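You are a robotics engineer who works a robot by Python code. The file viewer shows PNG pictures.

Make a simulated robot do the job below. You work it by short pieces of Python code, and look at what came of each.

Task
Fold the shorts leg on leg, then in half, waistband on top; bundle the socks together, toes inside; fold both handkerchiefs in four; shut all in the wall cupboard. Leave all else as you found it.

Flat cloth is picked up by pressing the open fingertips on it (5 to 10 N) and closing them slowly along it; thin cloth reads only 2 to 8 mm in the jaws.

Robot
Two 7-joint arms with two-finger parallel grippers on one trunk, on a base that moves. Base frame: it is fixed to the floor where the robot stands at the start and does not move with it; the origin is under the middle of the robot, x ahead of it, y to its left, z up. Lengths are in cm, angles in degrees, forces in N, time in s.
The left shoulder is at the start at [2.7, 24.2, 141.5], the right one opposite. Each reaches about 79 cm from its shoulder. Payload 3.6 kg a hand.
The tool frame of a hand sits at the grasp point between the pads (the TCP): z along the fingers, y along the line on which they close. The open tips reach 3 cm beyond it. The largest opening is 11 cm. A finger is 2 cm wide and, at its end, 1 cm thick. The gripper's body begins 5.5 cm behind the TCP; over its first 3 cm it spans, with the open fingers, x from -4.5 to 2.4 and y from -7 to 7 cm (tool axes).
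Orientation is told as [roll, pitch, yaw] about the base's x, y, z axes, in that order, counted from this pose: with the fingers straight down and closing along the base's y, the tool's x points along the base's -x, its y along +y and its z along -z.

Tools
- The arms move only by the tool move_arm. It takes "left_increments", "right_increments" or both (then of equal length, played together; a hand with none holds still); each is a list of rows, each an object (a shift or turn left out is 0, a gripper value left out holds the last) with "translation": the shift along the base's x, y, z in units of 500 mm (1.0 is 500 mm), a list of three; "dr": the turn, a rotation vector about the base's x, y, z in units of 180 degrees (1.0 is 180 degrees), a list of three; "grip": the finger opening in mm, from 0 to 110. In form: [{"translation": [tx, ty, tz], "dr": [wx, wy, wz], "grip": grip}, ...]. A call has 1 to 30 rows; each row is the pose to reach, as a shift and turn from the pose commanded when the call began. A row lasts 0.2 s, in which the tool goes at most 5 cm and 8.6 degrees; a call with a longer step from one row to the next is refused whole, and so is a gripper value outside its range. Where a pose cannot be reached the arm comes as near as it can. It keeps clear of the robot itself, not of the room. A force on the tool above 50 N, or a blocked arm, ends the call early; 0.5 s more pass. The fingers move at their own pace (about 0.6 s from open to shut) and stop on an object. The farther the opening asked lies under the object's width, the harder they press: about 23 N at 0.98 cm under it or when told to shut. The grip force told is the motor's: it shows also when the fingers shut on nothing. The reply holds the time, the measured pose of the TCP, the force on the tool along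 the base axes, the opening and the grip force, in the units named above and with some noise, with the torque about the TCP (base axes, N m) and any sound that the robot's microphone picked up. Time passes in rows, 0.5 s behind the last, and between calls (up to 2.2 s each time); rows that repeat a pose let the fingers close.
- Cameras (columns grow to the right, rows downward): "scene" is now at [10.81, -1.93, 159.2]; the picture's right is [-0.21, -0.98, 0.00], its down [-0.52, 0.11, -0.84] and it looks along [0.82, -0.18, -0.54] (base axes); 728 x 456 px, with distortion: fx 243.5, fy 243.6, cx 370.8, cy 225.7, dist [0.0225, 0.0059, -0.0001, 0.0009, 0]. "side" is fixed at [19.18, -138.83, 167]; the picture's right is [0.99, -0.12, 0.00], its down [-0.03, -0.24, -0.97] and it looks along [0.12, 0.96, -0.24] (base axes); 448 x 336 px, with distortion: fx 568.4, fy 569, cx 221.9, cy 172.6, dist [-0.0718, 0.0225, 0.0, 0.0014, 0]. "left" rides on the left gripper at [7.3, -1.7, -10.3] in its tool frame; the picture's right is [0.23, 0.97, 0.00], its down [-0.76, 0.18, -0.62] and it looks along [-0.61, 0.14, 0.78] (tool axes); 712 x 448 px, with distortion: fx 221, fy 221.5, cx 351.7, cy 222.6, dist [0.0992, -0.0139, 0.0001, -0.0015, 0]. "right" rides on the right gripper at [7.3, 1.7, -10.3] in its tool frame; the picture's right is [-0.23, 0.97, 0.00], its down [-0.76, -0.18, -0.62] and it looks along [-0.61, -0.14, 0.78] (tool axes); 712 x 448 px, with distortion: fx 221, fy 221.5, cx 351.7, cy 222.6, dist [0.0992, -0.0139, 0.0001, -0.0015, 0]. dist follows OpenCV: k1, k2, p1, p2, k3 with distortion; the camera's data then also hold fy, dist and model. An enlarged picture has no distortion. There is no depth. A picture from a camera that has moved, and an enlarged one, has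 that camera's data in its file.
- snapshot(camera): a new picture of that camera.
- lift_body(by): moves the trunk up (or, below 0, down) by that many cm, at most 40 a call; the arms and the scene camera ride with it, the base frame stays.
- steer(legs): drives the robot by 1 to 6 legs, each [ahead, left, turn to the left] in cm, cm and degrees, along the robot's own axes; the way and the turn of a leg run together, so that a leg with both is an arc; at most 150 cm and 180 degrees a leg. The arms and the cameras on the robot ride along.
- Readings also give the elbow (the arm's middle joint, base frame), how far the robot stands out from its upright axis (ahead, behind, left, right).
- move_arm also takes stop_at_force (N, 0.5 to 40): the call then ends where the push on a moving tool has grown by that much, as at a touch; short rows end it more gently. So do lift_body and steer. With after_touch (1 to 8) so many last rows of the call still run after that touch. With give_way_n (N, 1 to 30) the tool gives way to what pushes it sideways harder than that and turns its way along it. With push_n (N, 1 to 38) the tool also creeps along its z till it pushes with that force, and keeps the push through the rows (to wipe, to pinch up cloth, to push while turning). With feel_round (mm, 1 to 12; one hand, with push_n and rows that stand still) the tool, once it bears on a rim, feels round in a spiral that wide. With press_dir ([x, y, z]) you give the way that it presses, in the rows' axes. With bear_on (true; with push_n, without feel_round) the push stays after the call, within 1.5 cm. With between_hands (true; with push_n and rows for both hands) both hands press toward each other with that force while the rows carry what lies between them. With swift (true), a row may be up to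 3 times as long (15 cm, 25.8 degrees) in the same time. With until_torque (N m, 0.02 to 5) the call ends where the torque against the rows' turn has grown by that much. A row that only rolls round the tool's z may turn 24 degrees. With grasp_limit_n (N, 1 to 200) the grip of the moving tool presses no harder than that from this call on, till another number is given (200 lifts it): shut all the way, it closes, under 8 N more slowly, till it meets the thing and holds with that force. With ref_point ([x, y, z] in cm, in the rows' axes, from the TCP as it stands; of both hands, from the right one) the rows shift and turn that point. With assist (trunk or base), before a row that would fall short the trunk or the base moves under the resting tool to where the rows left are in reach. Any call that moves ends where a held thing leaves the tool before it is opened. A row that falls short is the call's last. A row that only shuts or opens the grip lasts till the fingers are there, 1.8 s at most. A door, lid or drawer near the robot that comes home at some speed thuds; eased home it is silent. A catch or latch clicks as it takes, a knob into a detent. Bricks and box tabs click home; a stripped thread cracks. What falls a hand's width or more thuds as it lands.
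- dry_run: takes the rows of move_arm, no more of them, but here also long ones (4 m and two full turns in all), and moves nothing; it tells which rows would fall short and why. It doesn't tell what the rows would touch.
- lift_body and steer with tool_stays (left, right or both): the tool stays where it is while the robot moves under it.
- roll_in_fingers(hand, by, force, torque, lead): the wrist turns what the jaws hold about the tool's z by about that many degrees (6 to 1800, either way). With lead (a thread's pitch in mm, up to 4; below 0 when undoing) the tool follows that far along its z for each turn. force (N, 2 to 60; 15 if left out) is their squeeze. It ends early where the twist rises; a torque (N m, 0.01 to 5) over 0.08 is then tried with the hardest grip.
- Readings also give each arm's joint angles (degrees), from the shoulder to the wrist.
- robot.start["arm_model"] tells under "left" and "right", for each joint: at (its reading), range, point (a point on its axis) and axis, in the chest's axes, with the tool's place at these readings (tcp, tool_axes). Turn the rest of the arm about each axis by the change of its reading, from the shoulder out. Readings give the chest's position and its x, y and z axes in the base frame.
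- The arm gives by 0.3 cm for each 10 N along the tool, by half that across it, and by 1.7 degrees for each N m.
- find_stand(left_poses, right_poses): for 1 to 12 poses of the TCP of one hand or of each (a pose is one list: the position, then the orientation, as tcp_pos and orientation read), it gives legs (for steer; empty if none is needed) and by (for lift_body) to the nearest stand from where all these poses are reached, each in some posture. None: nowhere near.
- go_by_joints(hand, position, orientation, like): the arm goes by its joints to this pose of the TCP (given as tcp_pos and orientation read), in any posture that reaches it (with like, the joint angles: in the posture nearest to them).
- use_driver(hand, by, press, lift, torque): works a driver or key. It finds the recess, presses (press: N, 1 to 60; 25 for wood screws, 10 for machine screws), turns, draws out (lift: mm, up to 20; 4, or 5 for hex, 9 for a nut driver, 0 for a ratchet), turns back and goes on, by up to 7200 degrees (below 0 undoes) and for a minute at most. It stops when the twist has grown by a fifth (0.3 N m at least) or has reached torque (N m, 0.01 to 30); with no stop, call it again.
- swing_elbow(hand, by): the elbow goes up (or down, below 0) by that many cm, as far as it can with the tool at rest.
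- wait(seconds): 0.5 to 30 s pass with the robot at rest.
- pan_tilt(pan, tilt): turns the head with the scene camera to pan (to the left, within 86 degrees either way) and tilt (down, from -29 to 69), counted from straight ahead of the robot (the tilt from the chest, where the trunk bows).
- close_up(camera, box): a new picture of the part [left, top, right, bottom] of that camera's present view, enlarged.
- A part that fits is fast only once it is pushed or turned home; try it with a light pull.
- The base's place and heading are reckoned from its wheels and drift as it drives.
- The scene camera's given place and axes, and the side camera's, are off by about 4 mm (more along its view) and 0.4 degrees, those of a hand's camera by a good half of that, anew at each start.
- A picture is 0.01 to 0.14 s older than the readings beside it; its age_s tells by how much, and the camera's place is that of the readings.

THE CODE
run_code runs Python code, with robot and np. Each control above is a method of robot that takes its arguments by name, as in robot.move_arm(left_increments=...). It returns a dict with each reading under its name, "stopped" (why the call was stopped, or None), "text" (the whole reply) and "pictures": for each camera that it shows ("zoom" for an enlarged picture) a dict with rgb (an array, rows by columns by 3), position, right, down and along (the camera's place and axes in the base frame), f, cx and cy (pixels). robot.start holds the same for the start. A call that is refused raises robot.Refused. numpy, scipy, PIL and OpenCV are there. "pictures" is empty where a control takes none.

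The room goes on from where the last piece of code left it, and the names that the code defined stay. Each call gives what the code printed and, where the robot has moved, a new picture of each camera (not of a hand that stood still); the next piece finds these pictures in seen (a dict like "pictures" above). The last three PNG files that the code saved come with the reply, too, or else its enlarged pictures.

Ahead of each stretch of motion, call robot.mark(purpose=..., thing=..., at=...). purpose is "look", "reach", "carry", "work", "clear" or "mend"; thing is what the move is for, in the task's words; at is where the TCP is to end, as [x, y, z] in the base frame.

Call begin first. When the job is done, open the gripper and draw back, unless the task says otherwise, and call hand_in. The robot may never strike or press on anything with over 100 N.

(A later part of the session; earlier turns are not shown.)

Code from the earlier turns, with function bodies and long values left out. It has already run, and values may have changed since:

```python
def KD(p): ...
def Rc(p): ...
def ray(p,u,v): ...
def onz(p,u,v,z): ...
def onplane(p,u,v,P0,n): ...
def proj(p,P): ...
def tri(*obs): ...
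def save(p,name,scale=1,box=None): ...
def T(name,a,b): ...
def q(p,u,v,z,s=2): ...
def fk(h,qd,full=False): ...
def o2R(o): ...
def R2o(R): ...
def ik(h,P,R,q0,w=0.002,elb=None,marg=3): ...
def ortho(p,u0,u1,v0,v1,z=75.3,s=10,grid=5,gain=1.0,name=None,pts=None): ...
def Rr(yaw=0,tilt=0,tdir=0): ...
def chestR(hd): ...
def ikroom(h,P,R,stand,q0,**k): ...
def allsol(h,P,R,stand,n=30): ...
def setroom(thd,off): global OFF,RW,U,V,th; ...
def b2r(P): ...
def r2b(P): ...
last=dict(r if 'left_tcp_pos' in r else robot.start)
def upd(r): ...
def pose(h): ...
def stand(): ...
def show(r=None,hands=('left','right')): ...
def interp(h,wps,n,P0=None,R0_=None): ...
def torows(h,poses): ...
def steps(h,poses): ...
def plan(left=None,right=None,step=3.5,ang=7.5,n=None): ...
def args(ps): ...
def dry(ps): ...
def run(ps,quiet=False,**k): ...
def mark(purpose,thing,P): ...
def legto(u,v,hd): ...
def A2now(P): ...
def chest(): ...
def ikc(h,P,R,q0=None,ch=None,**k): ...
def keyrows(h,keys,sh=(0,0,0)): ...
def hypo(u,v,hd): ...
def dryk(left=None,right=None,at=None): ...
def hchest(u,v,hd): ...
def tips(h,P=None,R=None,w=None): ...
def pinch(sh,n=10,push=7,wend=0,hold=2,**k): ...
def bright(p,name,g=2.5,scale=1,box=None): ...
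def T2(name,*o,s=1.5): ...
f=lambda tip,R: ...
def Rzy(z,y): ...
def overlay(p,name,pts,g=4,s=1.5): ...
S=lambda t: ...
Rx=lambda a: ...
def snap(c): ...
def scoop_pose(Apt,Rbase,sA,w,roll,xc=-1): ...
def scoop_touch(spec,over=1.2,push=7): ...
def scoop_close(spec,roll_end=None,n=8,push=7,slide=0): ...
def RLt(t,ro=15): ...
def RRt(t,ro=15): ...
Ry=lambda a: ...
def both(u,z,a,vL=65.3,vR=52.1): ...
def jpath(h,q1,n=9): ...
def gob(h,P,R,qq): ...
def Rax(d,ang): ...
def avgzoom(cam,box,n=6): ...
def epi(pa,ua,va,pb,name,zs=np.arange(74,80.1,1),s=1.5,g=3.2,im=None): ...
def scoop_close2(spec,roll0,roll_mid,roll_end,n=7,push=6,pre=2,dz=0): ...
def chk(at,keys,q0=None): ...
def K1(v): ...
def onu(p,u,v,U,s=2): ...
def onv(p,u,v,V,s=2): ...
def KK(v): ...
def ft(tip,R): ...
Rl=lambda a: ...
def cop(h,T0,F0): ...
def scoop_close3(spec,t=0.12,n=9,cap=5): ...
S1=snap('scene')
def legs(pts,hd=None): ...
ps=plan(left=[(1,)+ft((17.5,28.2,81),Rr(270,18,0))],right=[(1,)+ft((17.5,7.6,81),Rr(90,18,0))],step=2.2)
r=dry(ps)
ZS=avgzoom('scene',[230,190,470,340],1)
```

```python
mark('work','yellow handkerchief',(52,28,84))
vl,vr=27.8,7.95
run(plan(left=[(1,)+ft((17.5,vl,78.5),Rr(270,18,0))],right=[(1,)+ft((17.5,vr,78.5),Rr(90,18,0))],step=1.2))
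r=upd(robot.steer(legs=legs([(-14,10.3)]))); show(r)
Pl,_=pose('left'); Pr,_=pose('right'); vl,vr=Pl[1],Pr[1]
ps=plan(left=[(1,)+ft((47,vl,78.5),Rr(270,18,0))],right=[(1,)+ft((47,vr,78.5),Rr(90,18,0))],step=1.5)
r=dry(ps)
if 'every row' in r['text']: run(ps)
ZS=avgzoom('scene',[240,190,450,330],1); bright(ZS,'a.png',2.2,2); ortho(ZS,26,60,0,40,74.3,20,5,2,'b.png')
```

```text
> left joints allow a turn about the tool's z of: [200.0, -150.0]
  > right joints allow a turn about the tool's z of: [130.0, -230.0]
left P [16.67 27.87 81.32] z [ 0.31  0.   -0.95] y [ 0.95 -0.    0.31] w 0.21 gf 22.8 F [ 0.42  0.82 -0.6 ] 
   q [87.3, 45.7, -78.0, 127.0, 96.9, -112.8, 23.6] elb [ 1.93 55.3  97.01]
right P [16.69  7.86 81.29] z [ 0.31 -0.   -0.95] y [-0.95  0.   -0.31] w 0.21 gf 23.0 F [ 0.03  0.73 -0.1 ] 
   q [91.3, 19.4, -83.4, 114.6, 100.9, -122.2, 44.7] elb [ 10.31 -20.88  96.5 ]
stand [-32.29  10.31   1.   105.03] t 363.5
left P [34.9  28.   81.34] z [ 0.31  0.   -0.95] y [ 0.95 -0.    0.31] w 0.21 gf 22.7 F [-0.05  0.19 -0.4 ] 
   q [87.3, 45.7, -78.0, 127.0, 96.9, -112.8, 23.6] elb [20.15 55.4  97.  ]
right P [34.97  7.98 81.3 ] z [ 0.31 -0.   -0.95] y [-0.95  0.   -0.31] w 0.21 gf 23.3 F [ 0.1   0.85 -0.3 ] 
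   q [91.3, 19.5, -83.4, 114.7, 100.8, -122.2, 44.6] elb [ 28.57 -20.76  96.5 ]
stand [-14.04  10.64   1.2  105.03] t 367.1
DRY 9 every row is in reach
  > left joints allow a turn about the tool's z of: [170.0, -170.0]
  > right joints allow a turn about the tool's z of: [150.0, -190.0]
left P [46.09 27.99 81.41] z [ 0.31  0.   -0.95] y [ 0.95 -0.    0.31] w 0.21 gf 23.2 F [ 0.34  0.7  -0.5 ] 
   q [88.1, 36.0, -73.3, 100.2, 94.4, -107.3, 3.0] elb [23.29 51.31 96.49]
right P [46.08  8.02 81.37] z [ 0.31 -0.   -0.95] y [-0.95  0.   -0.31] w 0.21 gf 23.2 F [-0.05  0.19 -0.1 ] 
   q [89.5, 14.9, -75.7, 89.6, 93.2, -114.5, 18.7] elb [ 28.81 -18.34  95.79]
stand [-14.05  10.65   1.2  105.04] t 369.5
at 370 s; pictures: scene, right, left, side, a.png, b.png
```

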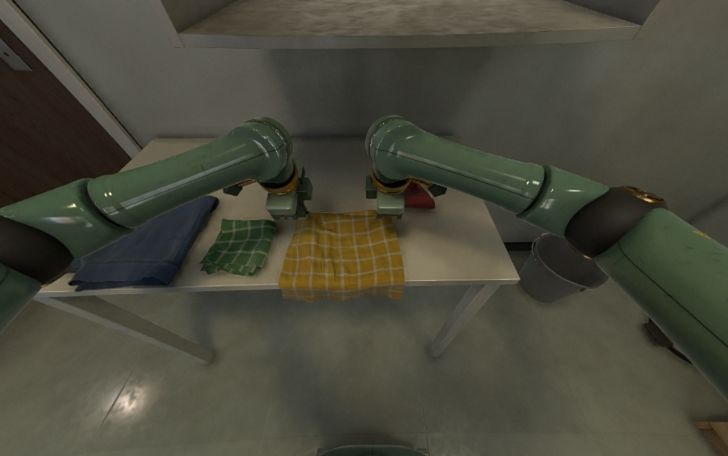

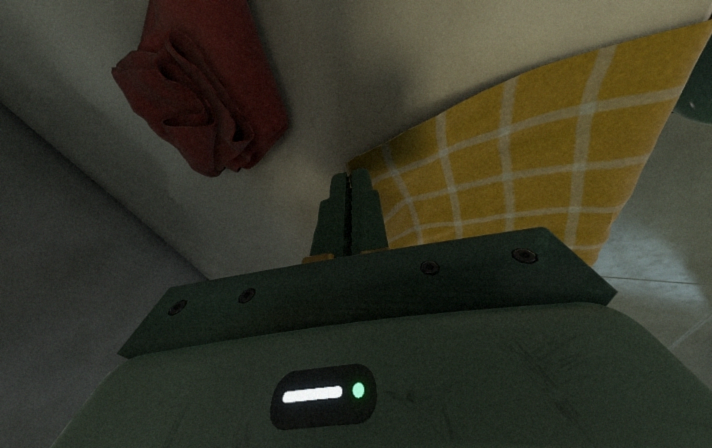

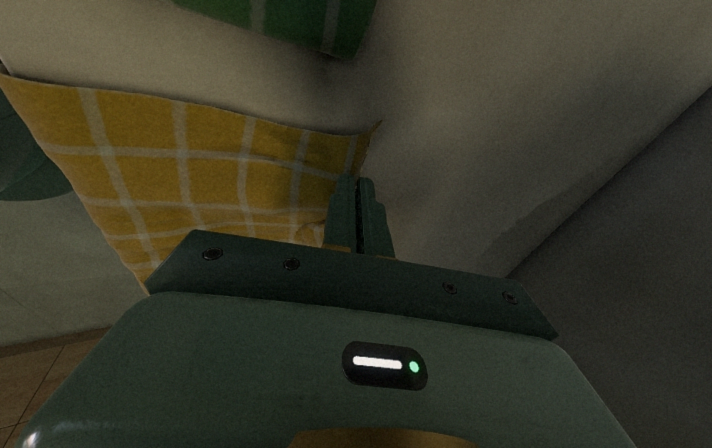

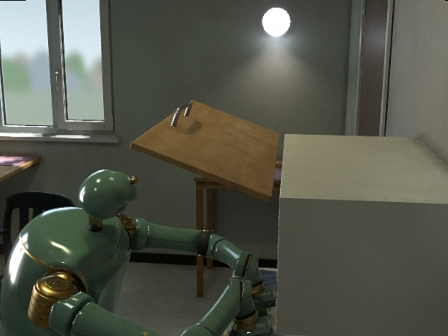

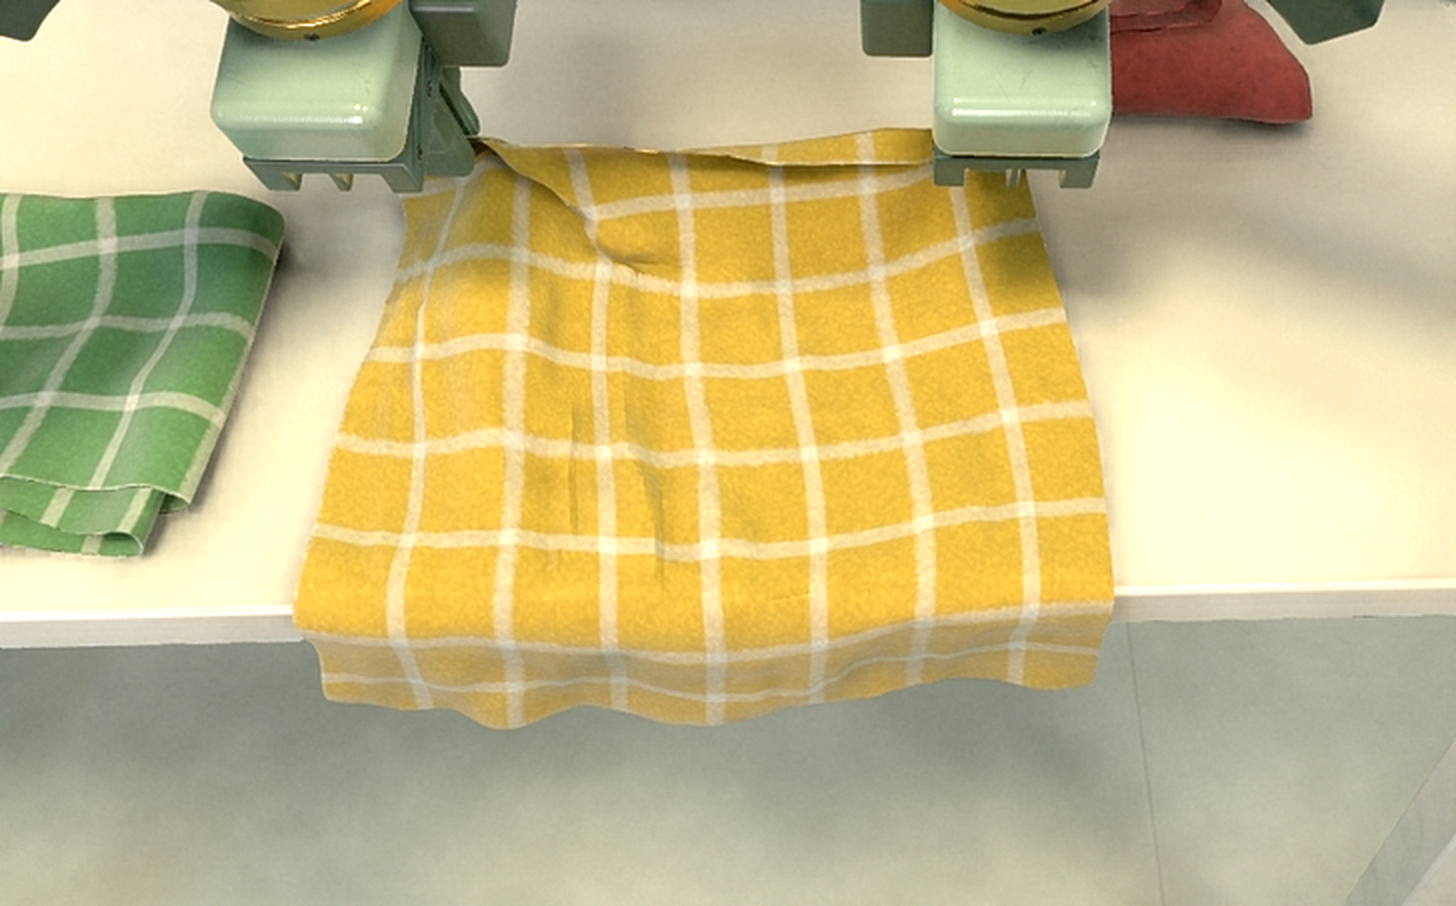

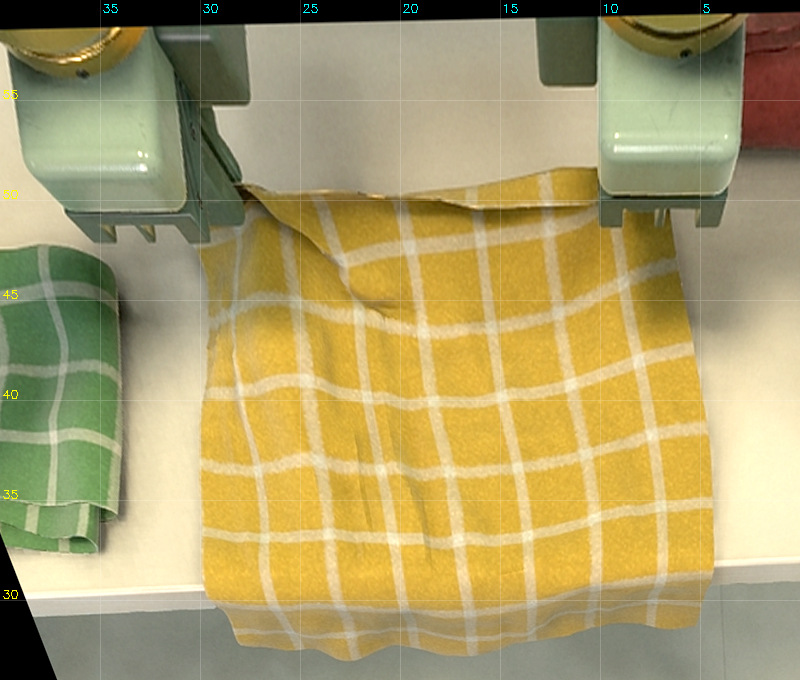

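```python
import inspect
print(stand(), pose('left'), pose('right'))
ps_=snap('scene')
bright(ps_,'s.png',1.0,2)
```

```text
(np.float64(-14.047055000301144), np.float64(10.645433096803279), np.float64(1.1999999999999993), 105.04) (array([46.09, 27.99, 81.41]), array([[-0.  ,  0.95,  0.31],
       [ 1.  , -0.  ,  0.  ],
       [ 0.  ,  0.31, -0.95]])) (array([46.08,  8.02, 81.37]), array([[-0.01, -0.95,  0.31],
       [-1.  ,  0.  , -0.  ],
       [ 0.  , -0.31, -0.95]]))
at 371 s; pictures: s.png
```

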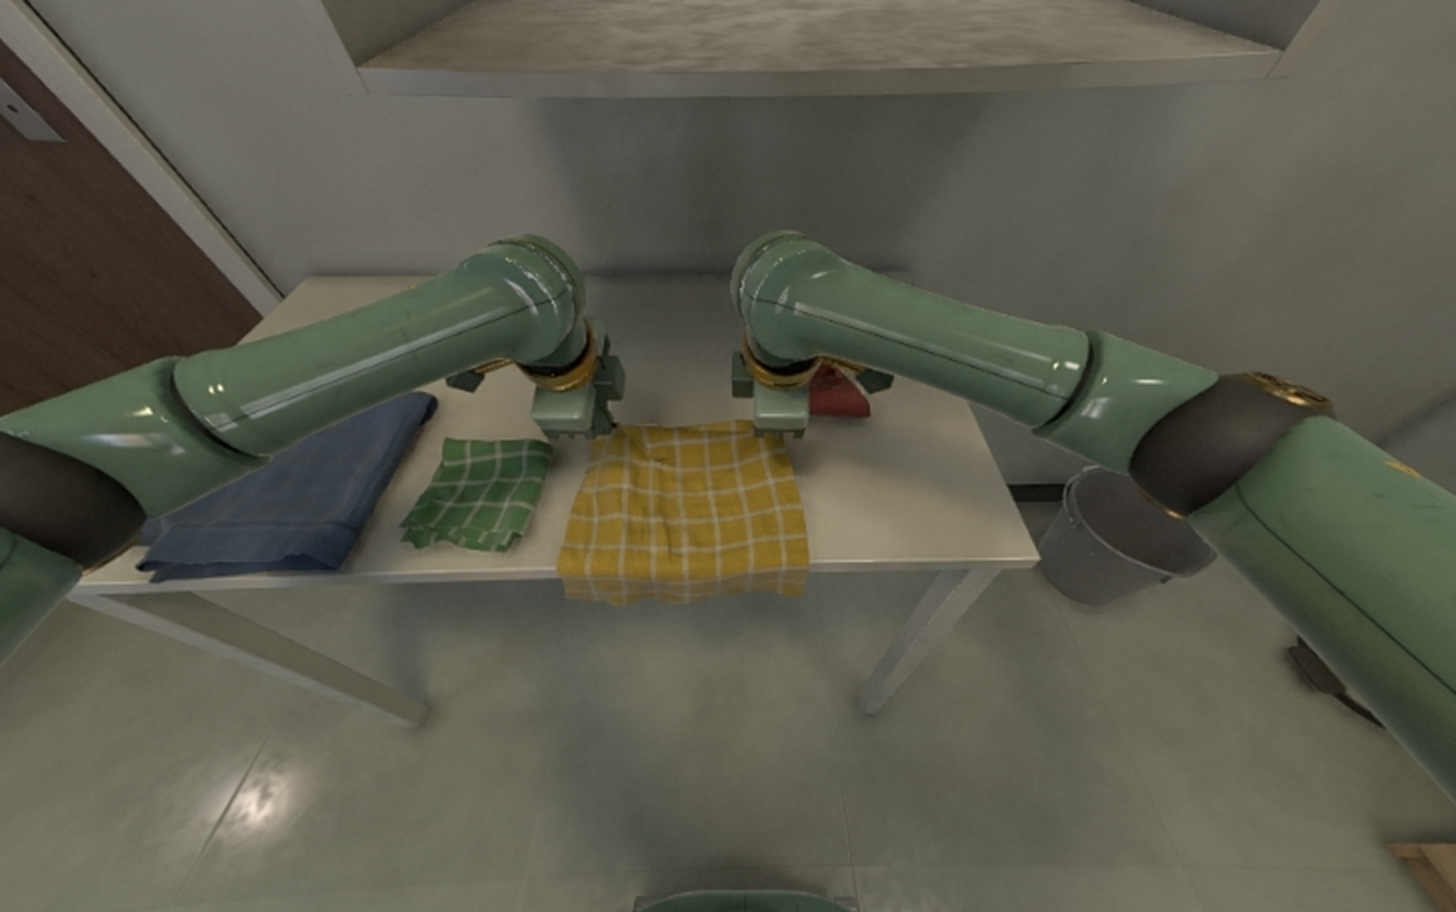

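```python
def YP(u,z,t,vl=28.0,vr=8.0):
    return ft([u,vl,z],Rr(270,t,0)), ft([u,vr,z],Rr(90,t,0))
k1=YP(51,80.5,26); k2=YP(54,83,35)
ps=plan(left=[(.55,)+k1[0],(1,)+k2[0]],right=[(.55,)+k1[1],(1,)+k2[1]],step=1.3,ang=4)
r=dry(ps)
if 'every row' in r['text']:
    mark('work','yellow handkerchief',k2[0][0])
    run(ps)
    p=snap('scene'); ortho(p,25,65,-5,45,z=74.3,s=16,name='o.png')
    bright(avgzoom('scene',[255,170,455,320],3),'z.png',1.2,1)
```

```text
DRY 7 every row is in reach
  > left joints allow a turn about the tool's z of: [170.0, -230.0]
  > right joints allow a turn about the tool's z of: [200.0, -180.0]
left P [52.28 27.98 85.36] z [ 0.58 -0.   -0.82] y [0.82 0.   0.58] w 0.21 gf 22.6 F [-0.24  0.97 -0.8 ] 
   q [87.7, 34.5, -69.7, 97.8, 75.2, -97.3, -2.8] elb [23.64 50.59 96.31]
right P [52.25  7.96 85.47] z [ 0.57  0.   -0.82] y [-0.82 -0.   -0.57] w 0.21 gf 23.2 F [-0.29  0.34 -0.2 ] 
   q [91.1, 14.2, -74.2, 87.0, 74.5, -106.2, 11.6] elb [ 29.12 -17.96  96.69]
stand [-14.05  10.65   1.2  105.03] t 372.5
at 373 s; pictures: scene, right, left, side, o.png, z.png
```

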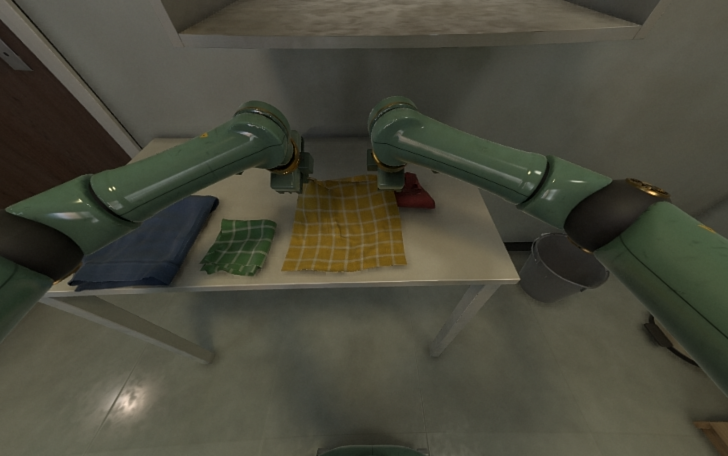

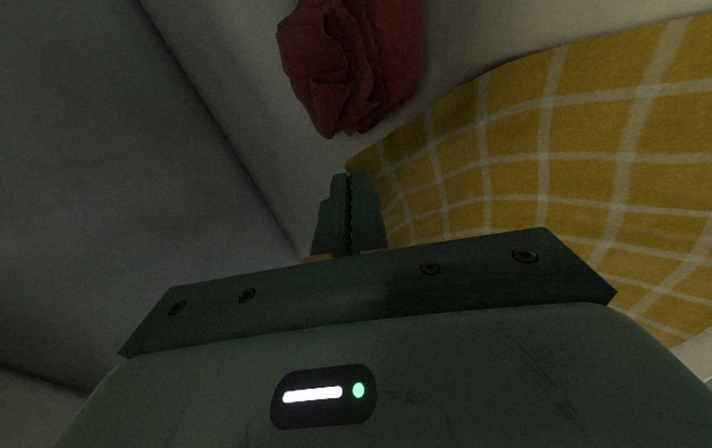

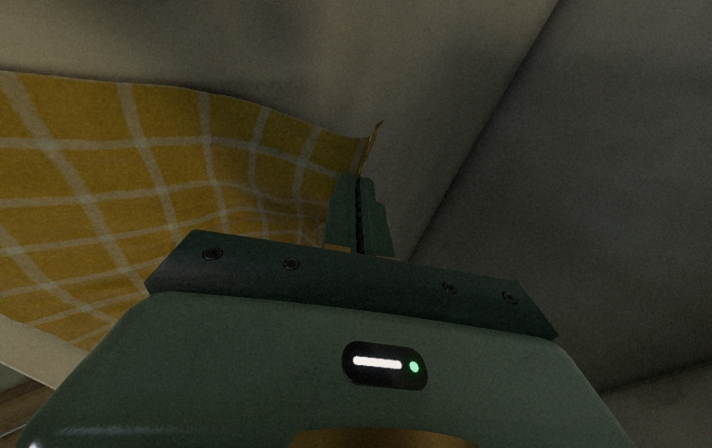

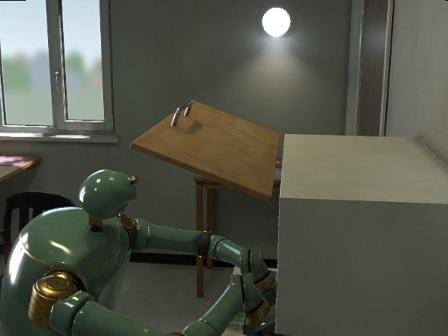

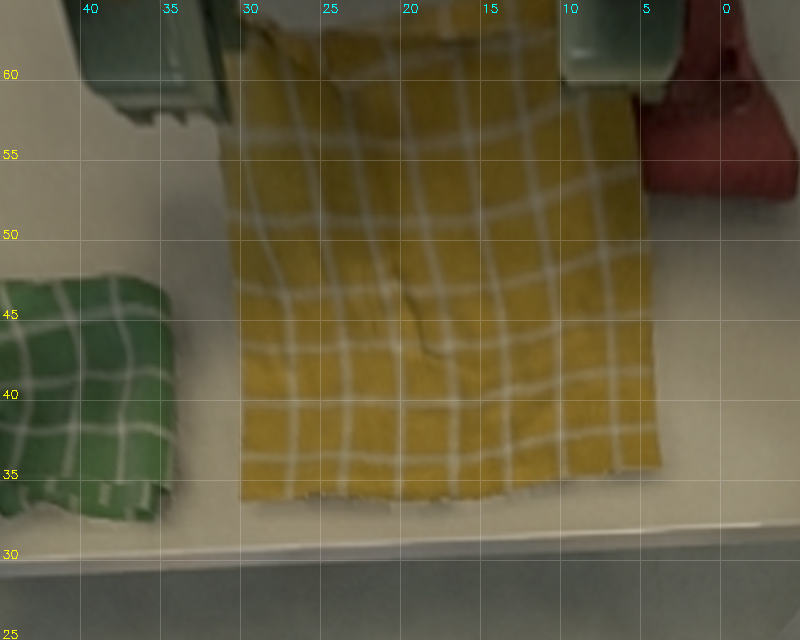

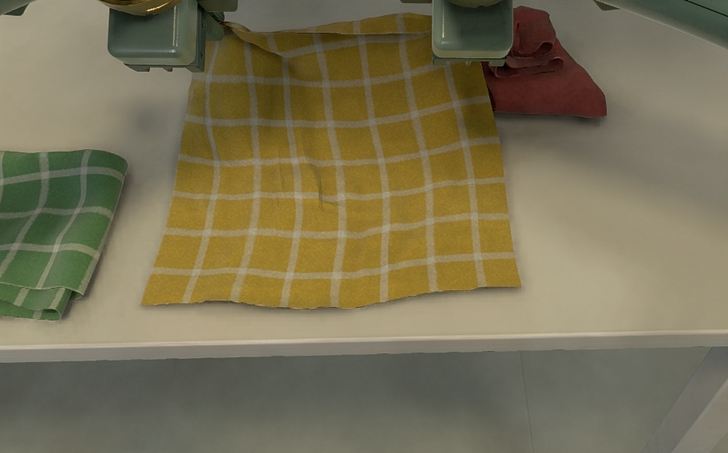

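```python
def YP2(ul,ur,z,t,vl,vr):
    return ft([ul,vl,z],Rr(270,t,0)), ft([ur,vr,z],Rr(90,t,0))
K=[(.28,YP2(48,49,83.2,33,27.0,7.0)),(.55,YP2(43,44.6,81.5,30,26.2,6.2)),(.8,YP2(39.6,41.6,78.8,28,25.7,5.7)),(1,YP2(37.6,39.8,76.3,28,25.5,5.5))]
ps=plan(left=[(a,)+k[0] for a,k in K],right=[(a,)+k[1] for a,k in K],step=1.6,ang=4)
r=dry(ps)
chk(stand(),{'left':[k[0] for a,k in K],'right':[k[1] for a,k in K]},{h:np.array(last[h+'_joint angles']) for h in ('left','right')})
```

```text
DRY 15 every row is in reach
Traceback (most recent call last):
  File "code152", line 6, in <module>
    chk(stand(),{'left':[k[0] for a,k in K],'right':[k[1] for a,k in K]},{h:np.array(last[h+'_joint angles']) for h in ('left','right')})
    ~~~^^^^^^^^^^^^^^^^^^^^^^^^^^^^^^^^^^^^^^^^^^^^^^^^^^^^^^^^^^^^^^^^^^^^^^^^^^^^^^^^^^^^^^^^^^^^^^^^^^^^^^^^^^^^^^^^^^^^^^^^^^^^^^^^^^
  File "code98", line 3, in chk
    ch=hchest(*at)
TypeError: hchest() takes 3 positional arguments but 4 were given
at 373 s; pictures: scene, side
```

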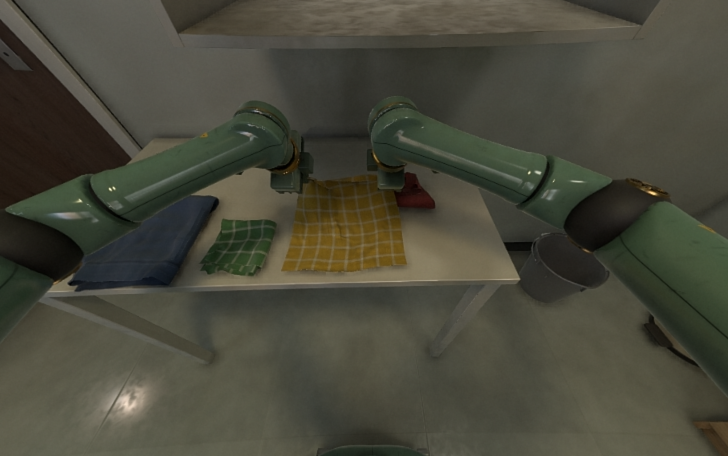

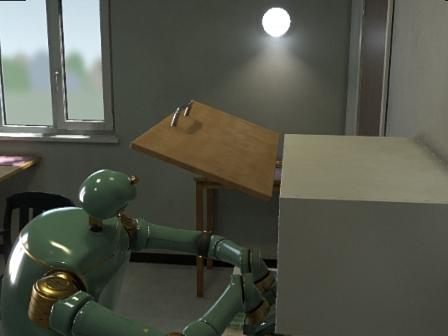

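```python
kw=YP2(32,34,79,25,25.5,5.5)
dryk([k[0] for a,k in K]+[kw[0]],[k[1] for a,k in K]+[kw[1]])
mark('work','yellow handkerchief',K[-1][1][0][0])
run(ps)
p=snap('scene'); ortho(p,25,65,-5,45,z=74.3,s=16,name='o.png')
pl=snap('left'); pr=snap('right')
bright(pl,'l.png',2.0,1.5); bright(pr,'r.png',2.0,1.5)
```

```text
None every row is in reach
  > left joints allow a turn about the tool's z of: [200.0, -150.0]
  > right joints allow a turn about the tool's z of: [180.0, -210.0]
left P [36.13 25.47 79.02] z [ 0.47  0.   -0.88] y [0.88 0.   0.47] w 0.21 gf 23.3 F [ 0.17  0.56 -0.2 ] 
   q [81.1, 41.3, -79.6, 127.7, 78.9, -111.9, 26.9] elb [20.6  53.54 93.91]
right P [38.36  5.51 78.95] z [ 0.47  0.01 -0.88] y [-0.88 -0.   -0.47] w 0.21 gf 22.8 F [0.   0.41 0.3 ] 
   q [83.2, 24.3, -81.5, 115.9, 81.4, -118.7, 36.3] elb [ 26.53 -23.34  92.89]
stand [-14.05  10.65   1.2  105.05] t 376.0
at 376 s; pictures: scene, right, left, side, o.png, l.png, r.png
```

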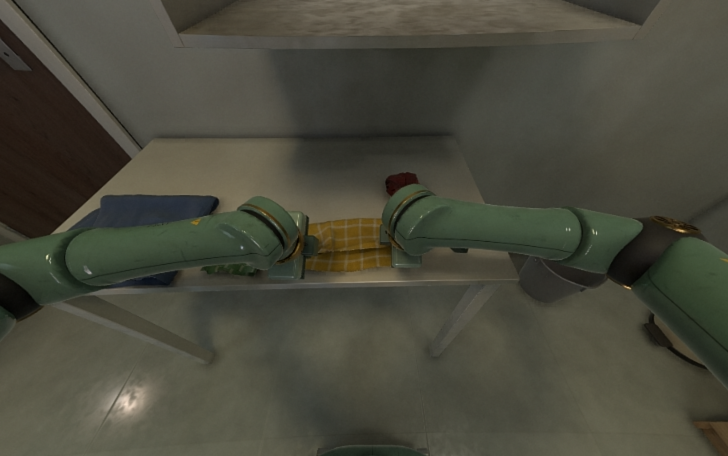

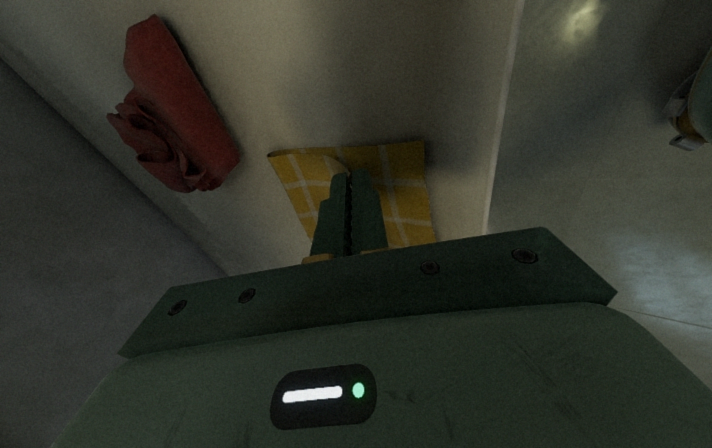

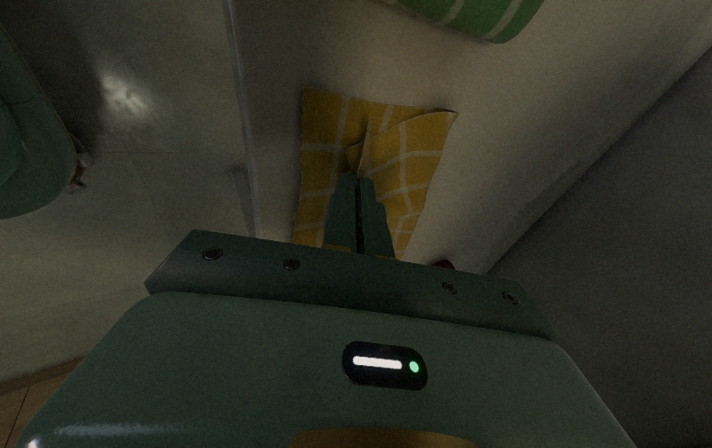

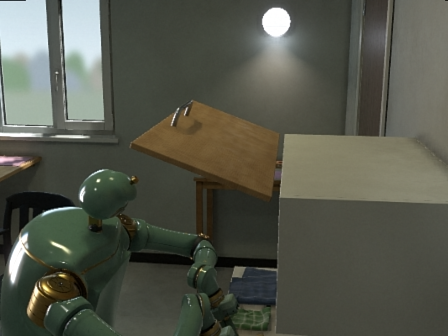

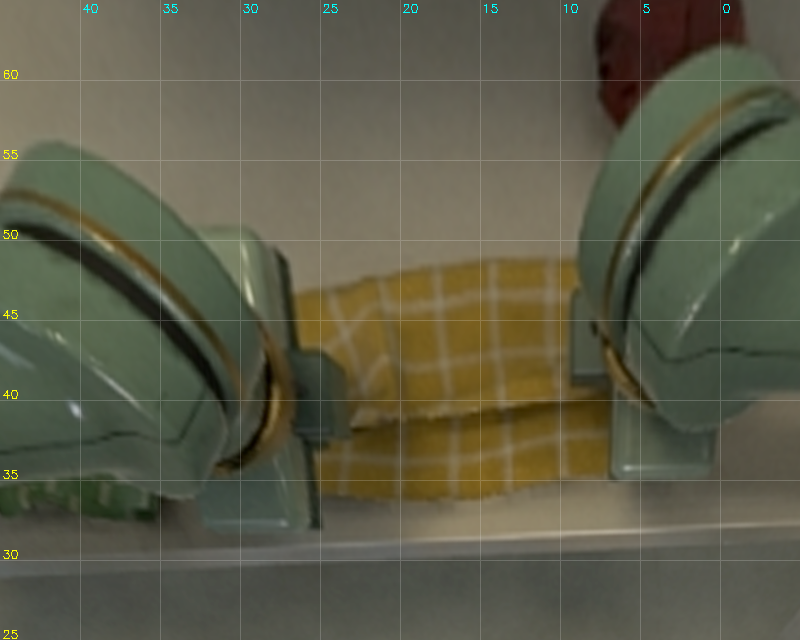

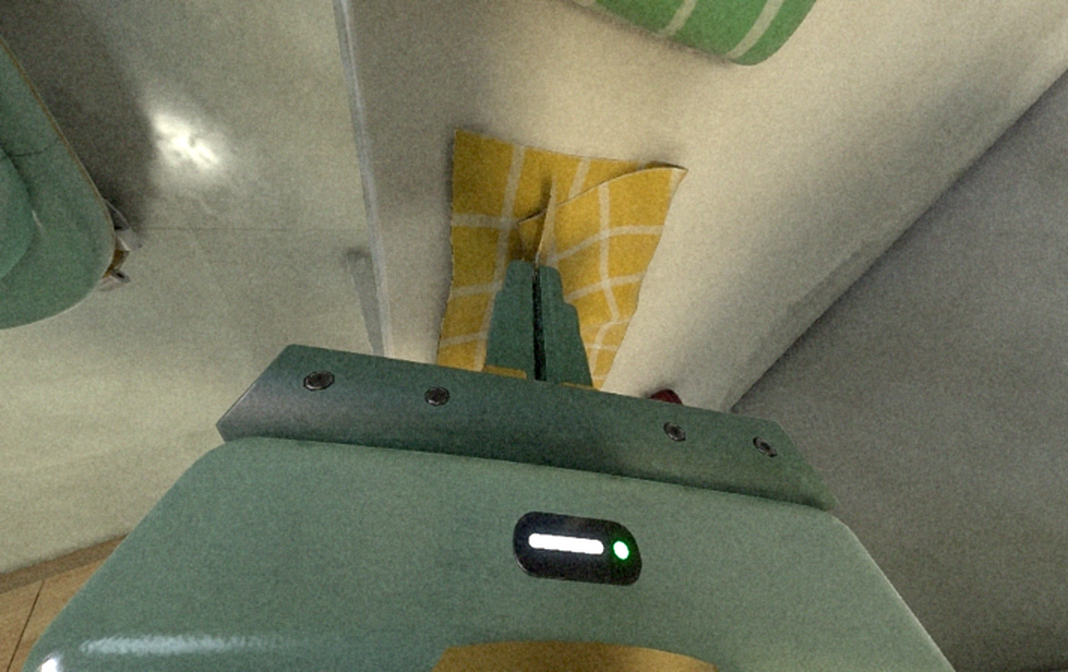

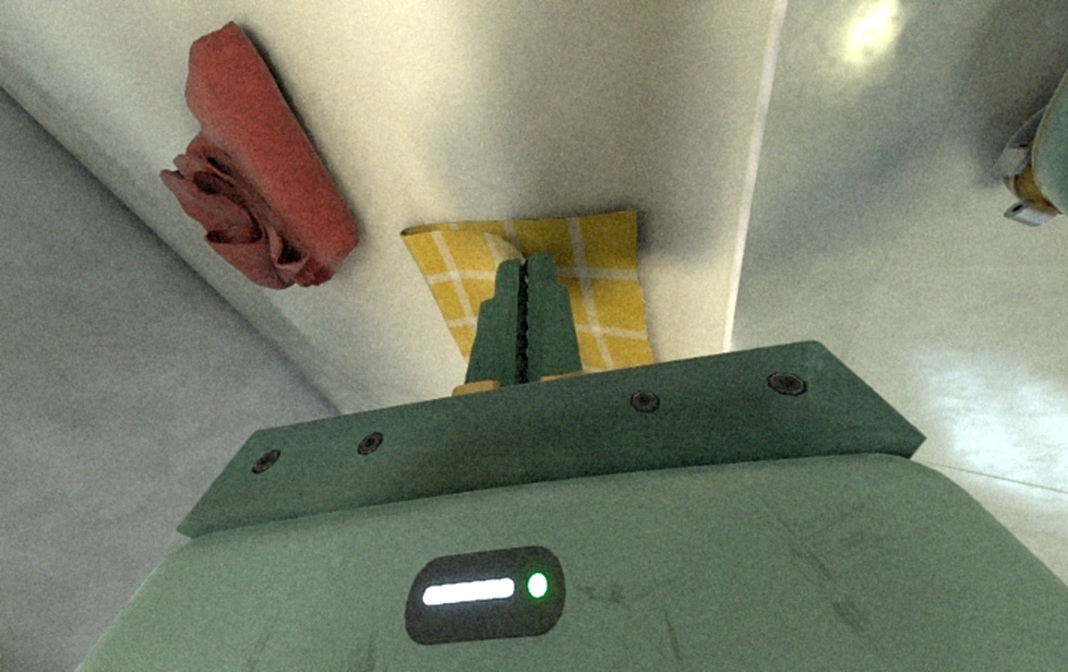

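```python
print(stand(), tips('left'), tips('right'))
zl=avgzoom('left',[270,60,480,230],5); zr=avgzoom('right',[250,110,460,260],5)
bright(zl,'zl.png',2.2,1.3); bright(zr,'zr.png',2.2,1.3)
pl=snap('left'); pr=snap('right'); p=snap('scene')
for n_,pp,x,y,z in (('L lower corner',pl,456,130,74.2),('L crease end',pl,686,170,74.8),('R lower corner',pr,636,211,74),('R crease end',pr,402,233,74.6)):
    print(n_,q(pp,x,y,z,s=1.5))
bright(avgzoom('scene',[290,200,410,285],4),'z.png',1.3,1.3)
```

```text
(np.float64(-14.047055000301144), np.float64(10.645433096803279), np.float64(1.1999999999999993), 105.05) [array([37.64, 24.47, 76.42]), array([38.52, 24.47, 76.89]), array([37.63, 26.47, 76.42]), array([38.52, 26.47, 76.89]), array([37.45, 24.47, 76.32]), array([36.57, 24.47, 75.85]), array([37.45, 26.47, 76.32]), array([36.56, 26.47, 75.85])] [array([39.67,  6.54, 76.26]), array([38.79,  6.53, 75.79]), array([39.68,  4.54, 76.25]), array([38.8 ,  4.53, 75.78]), array([39.86,  6.54, 76.36]), array([40.74,  6.54, 76.83]), array([39.87,  4.54, 76.35]), array([40.75,  4.54, 76.82])]
L lower corner [34.54 30.39 74.2 ]
L crease end [46.58 30.37 74.8 ]
R lower corner [35.59  3.62 74.  ]
R crease end [48.8   4.18 74.6 ]
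at 376 s; pictures: zl.png, zr.png, z.png
```

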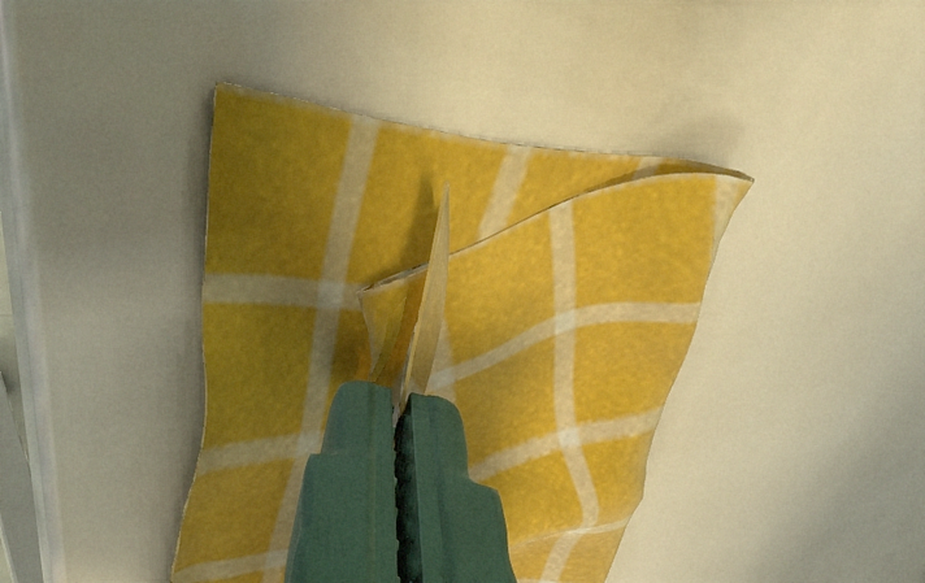

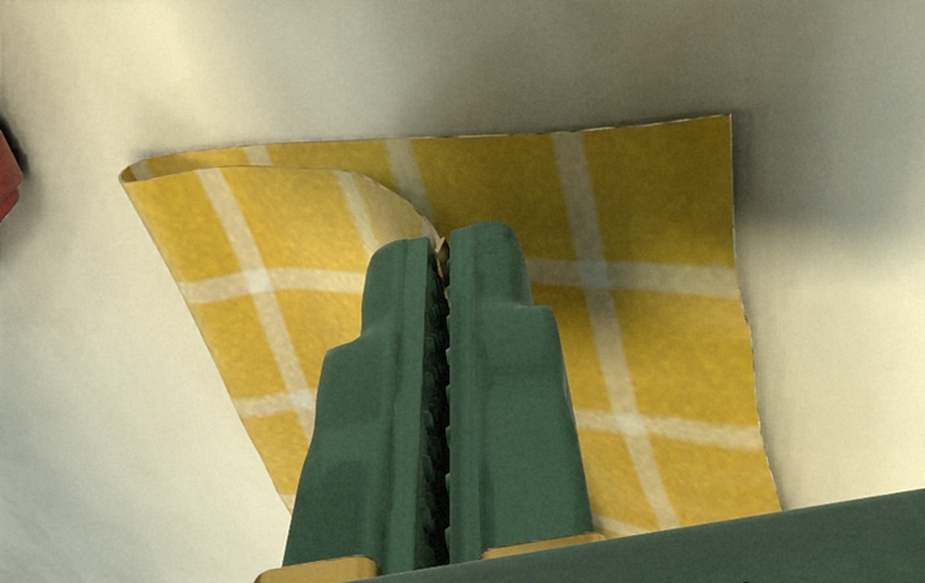

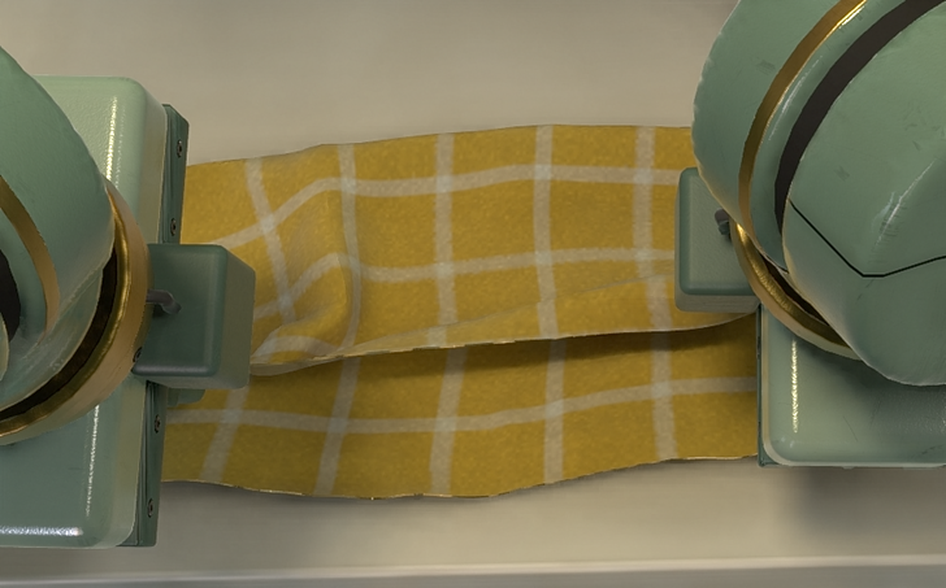

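```python
def YP3(ul,ur,zl,zr,t,vl,vr):
    return ft([ul,vl,zl],Rr(270,t,0)), ft([ur,vr,zr],Rr(90,t,0))
a0=YP3(37.5,39.3,75.8,75.3,22,25.5,5.5)
seq=[(a0,0),(a0,14),(a0,14),
     (YP3(36.3,38.1,75.7,75.2,20,25.6,5.5),14),(YP3(35.0,36.8,75.7,75.2,19,25.7,5.5),14),(YP3(33.7,35.5,75.7,75.2,18,25.8,5.5),14),
     (YP3(32.4,34.2,76.0,75.5,17,26,5.4),14),(YP3(31.4,33.2,77.5,77,15,27,5.0),20),(YP3(31,32.6,80,79.5,13,29,4.0),28),(YP3(31,32.4,82.5,82,11,32,2.5),36),(YP3(31,32.4,84,83.5,10,35,1.5),40)]
ps={'left':[k[0]+(g,) for k,g in seq],'right':[k[1]+(g,) for k,g in seq]}
print([steps(h,ps[h]) for h in ps])
r=dry(ps)
if 'every row' in r['text']:
    mark('clear','yellow handkerchief',ps['left'][-1][0])
    run(ps)
    p=snap('scene'); ortho(p,25,65,-5,45,z=74.3,s=16,name='o.png')
    bright(avgzoom('scene',[265,190,435,295],4),'z.png',1.3,1.3)
```

```text
[(np.float64(3.9204364417233912), np.float64(6.000832513893906)), (np.float64(2.9357880411964317), np.float64(6.113938819050036))]
DRY 11 every row is in reach
  > left joints allow a turn about the tool's z of: [210.0, -160.0]
  > right joints allow a turn about the tool's z of: [140.0, -240.0]
left P [30.5  35.12 86.95] z [ 0.17 -0.   -0.98] y [ 0.98 -0.01  0.17] w 4.06 gf 0.0 F [ 0.18  0.97 -0.4 ] 
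   q [95.1, 61.3, -73.6, 133.4, 119.0, -115.8, 17.2] elb [ 14.67  60.95 101.71]
right P [31.92  1.46 86.45] z [ 0.17 -0.   -0.99] y [-0.99  0.   -0.17] w 4.03 gf 0.1 F [ 0.03  0.32 -0.4 ] 
   q [98.7, 31.7, -79.6, 124.3, 120.3, -123.5, 44.4] elb [ 27.23 -27.03 100.92]
stand [-14.05  10.65   1.2  105.05] t 378.9
at 379 s; pictures: scene, right, left, side, o.png, z.png
```

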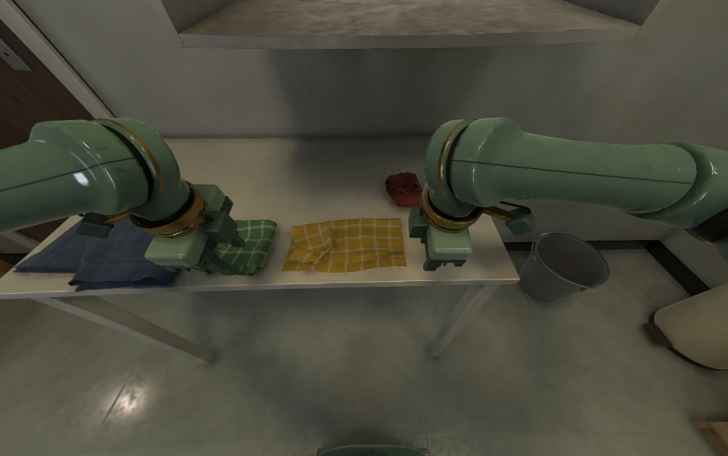

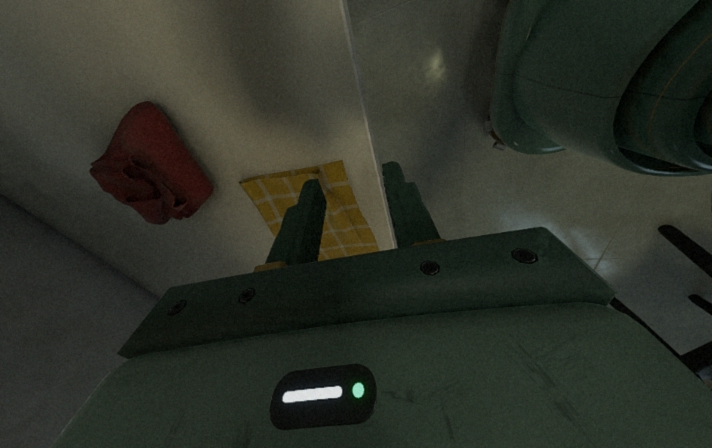

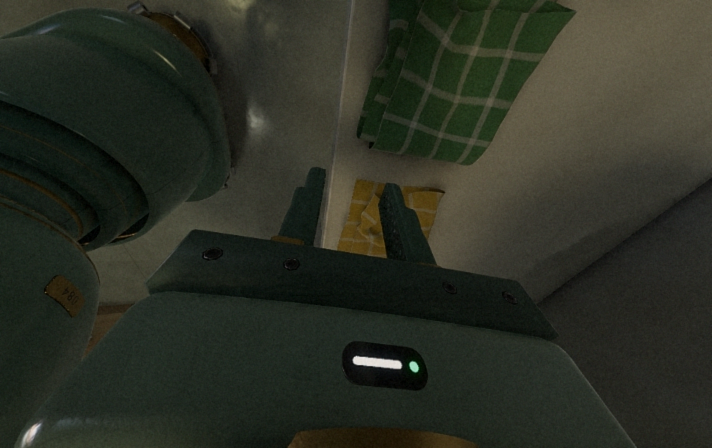

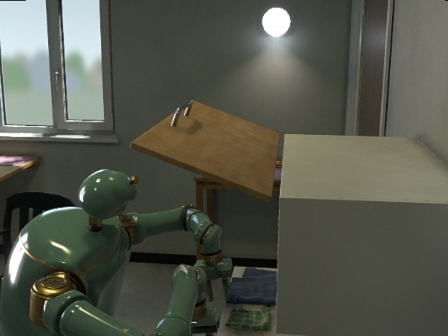

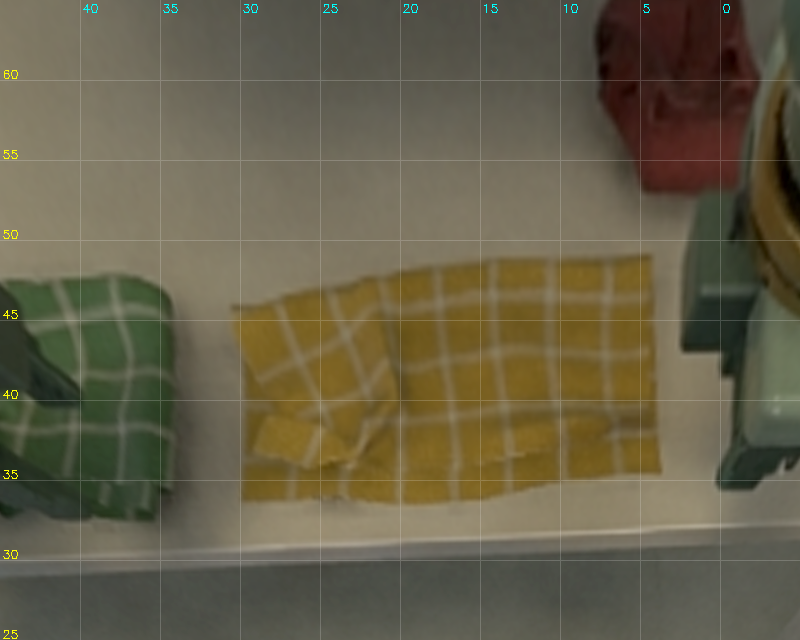

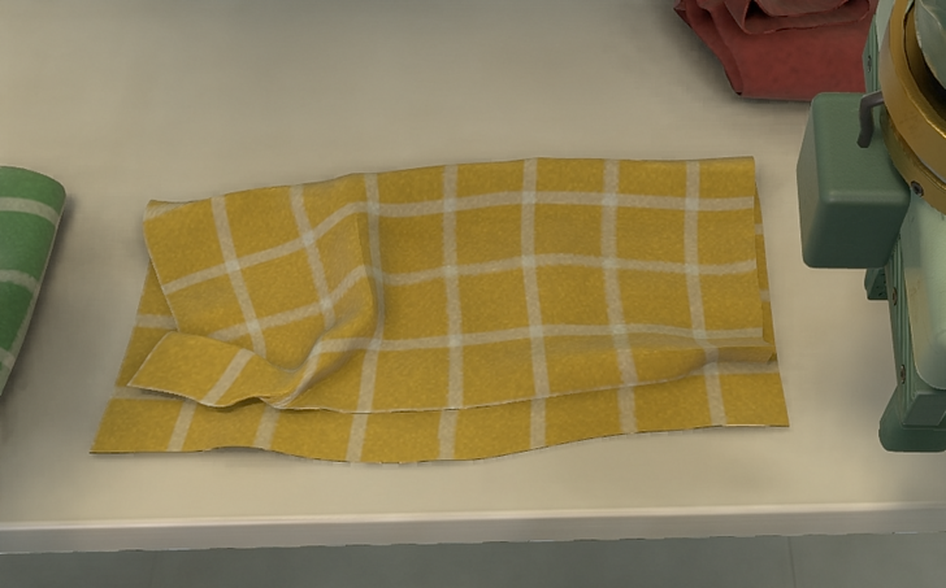

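```python
zl=avgzoom('left',[320,160,470,265],6); zr=avgzoom('right',[225,145,405,270],6); zs=avgzoom('scene',[275,210,355,280],6)
bright(zl,'zl.png',2.6,1.3); bright(zr,'zr.png',2.6,1.3); bright(zs,'zs.png',1.4,1.5)
print([np.array(z['rgb']).shape for z in (zl,zr,zs)])
```

```text
[(449, 712, 3), (449, 712, 3), (453, 728, 3)]
at 379 s; pictures: zl.png, zr.png, zs.png
```

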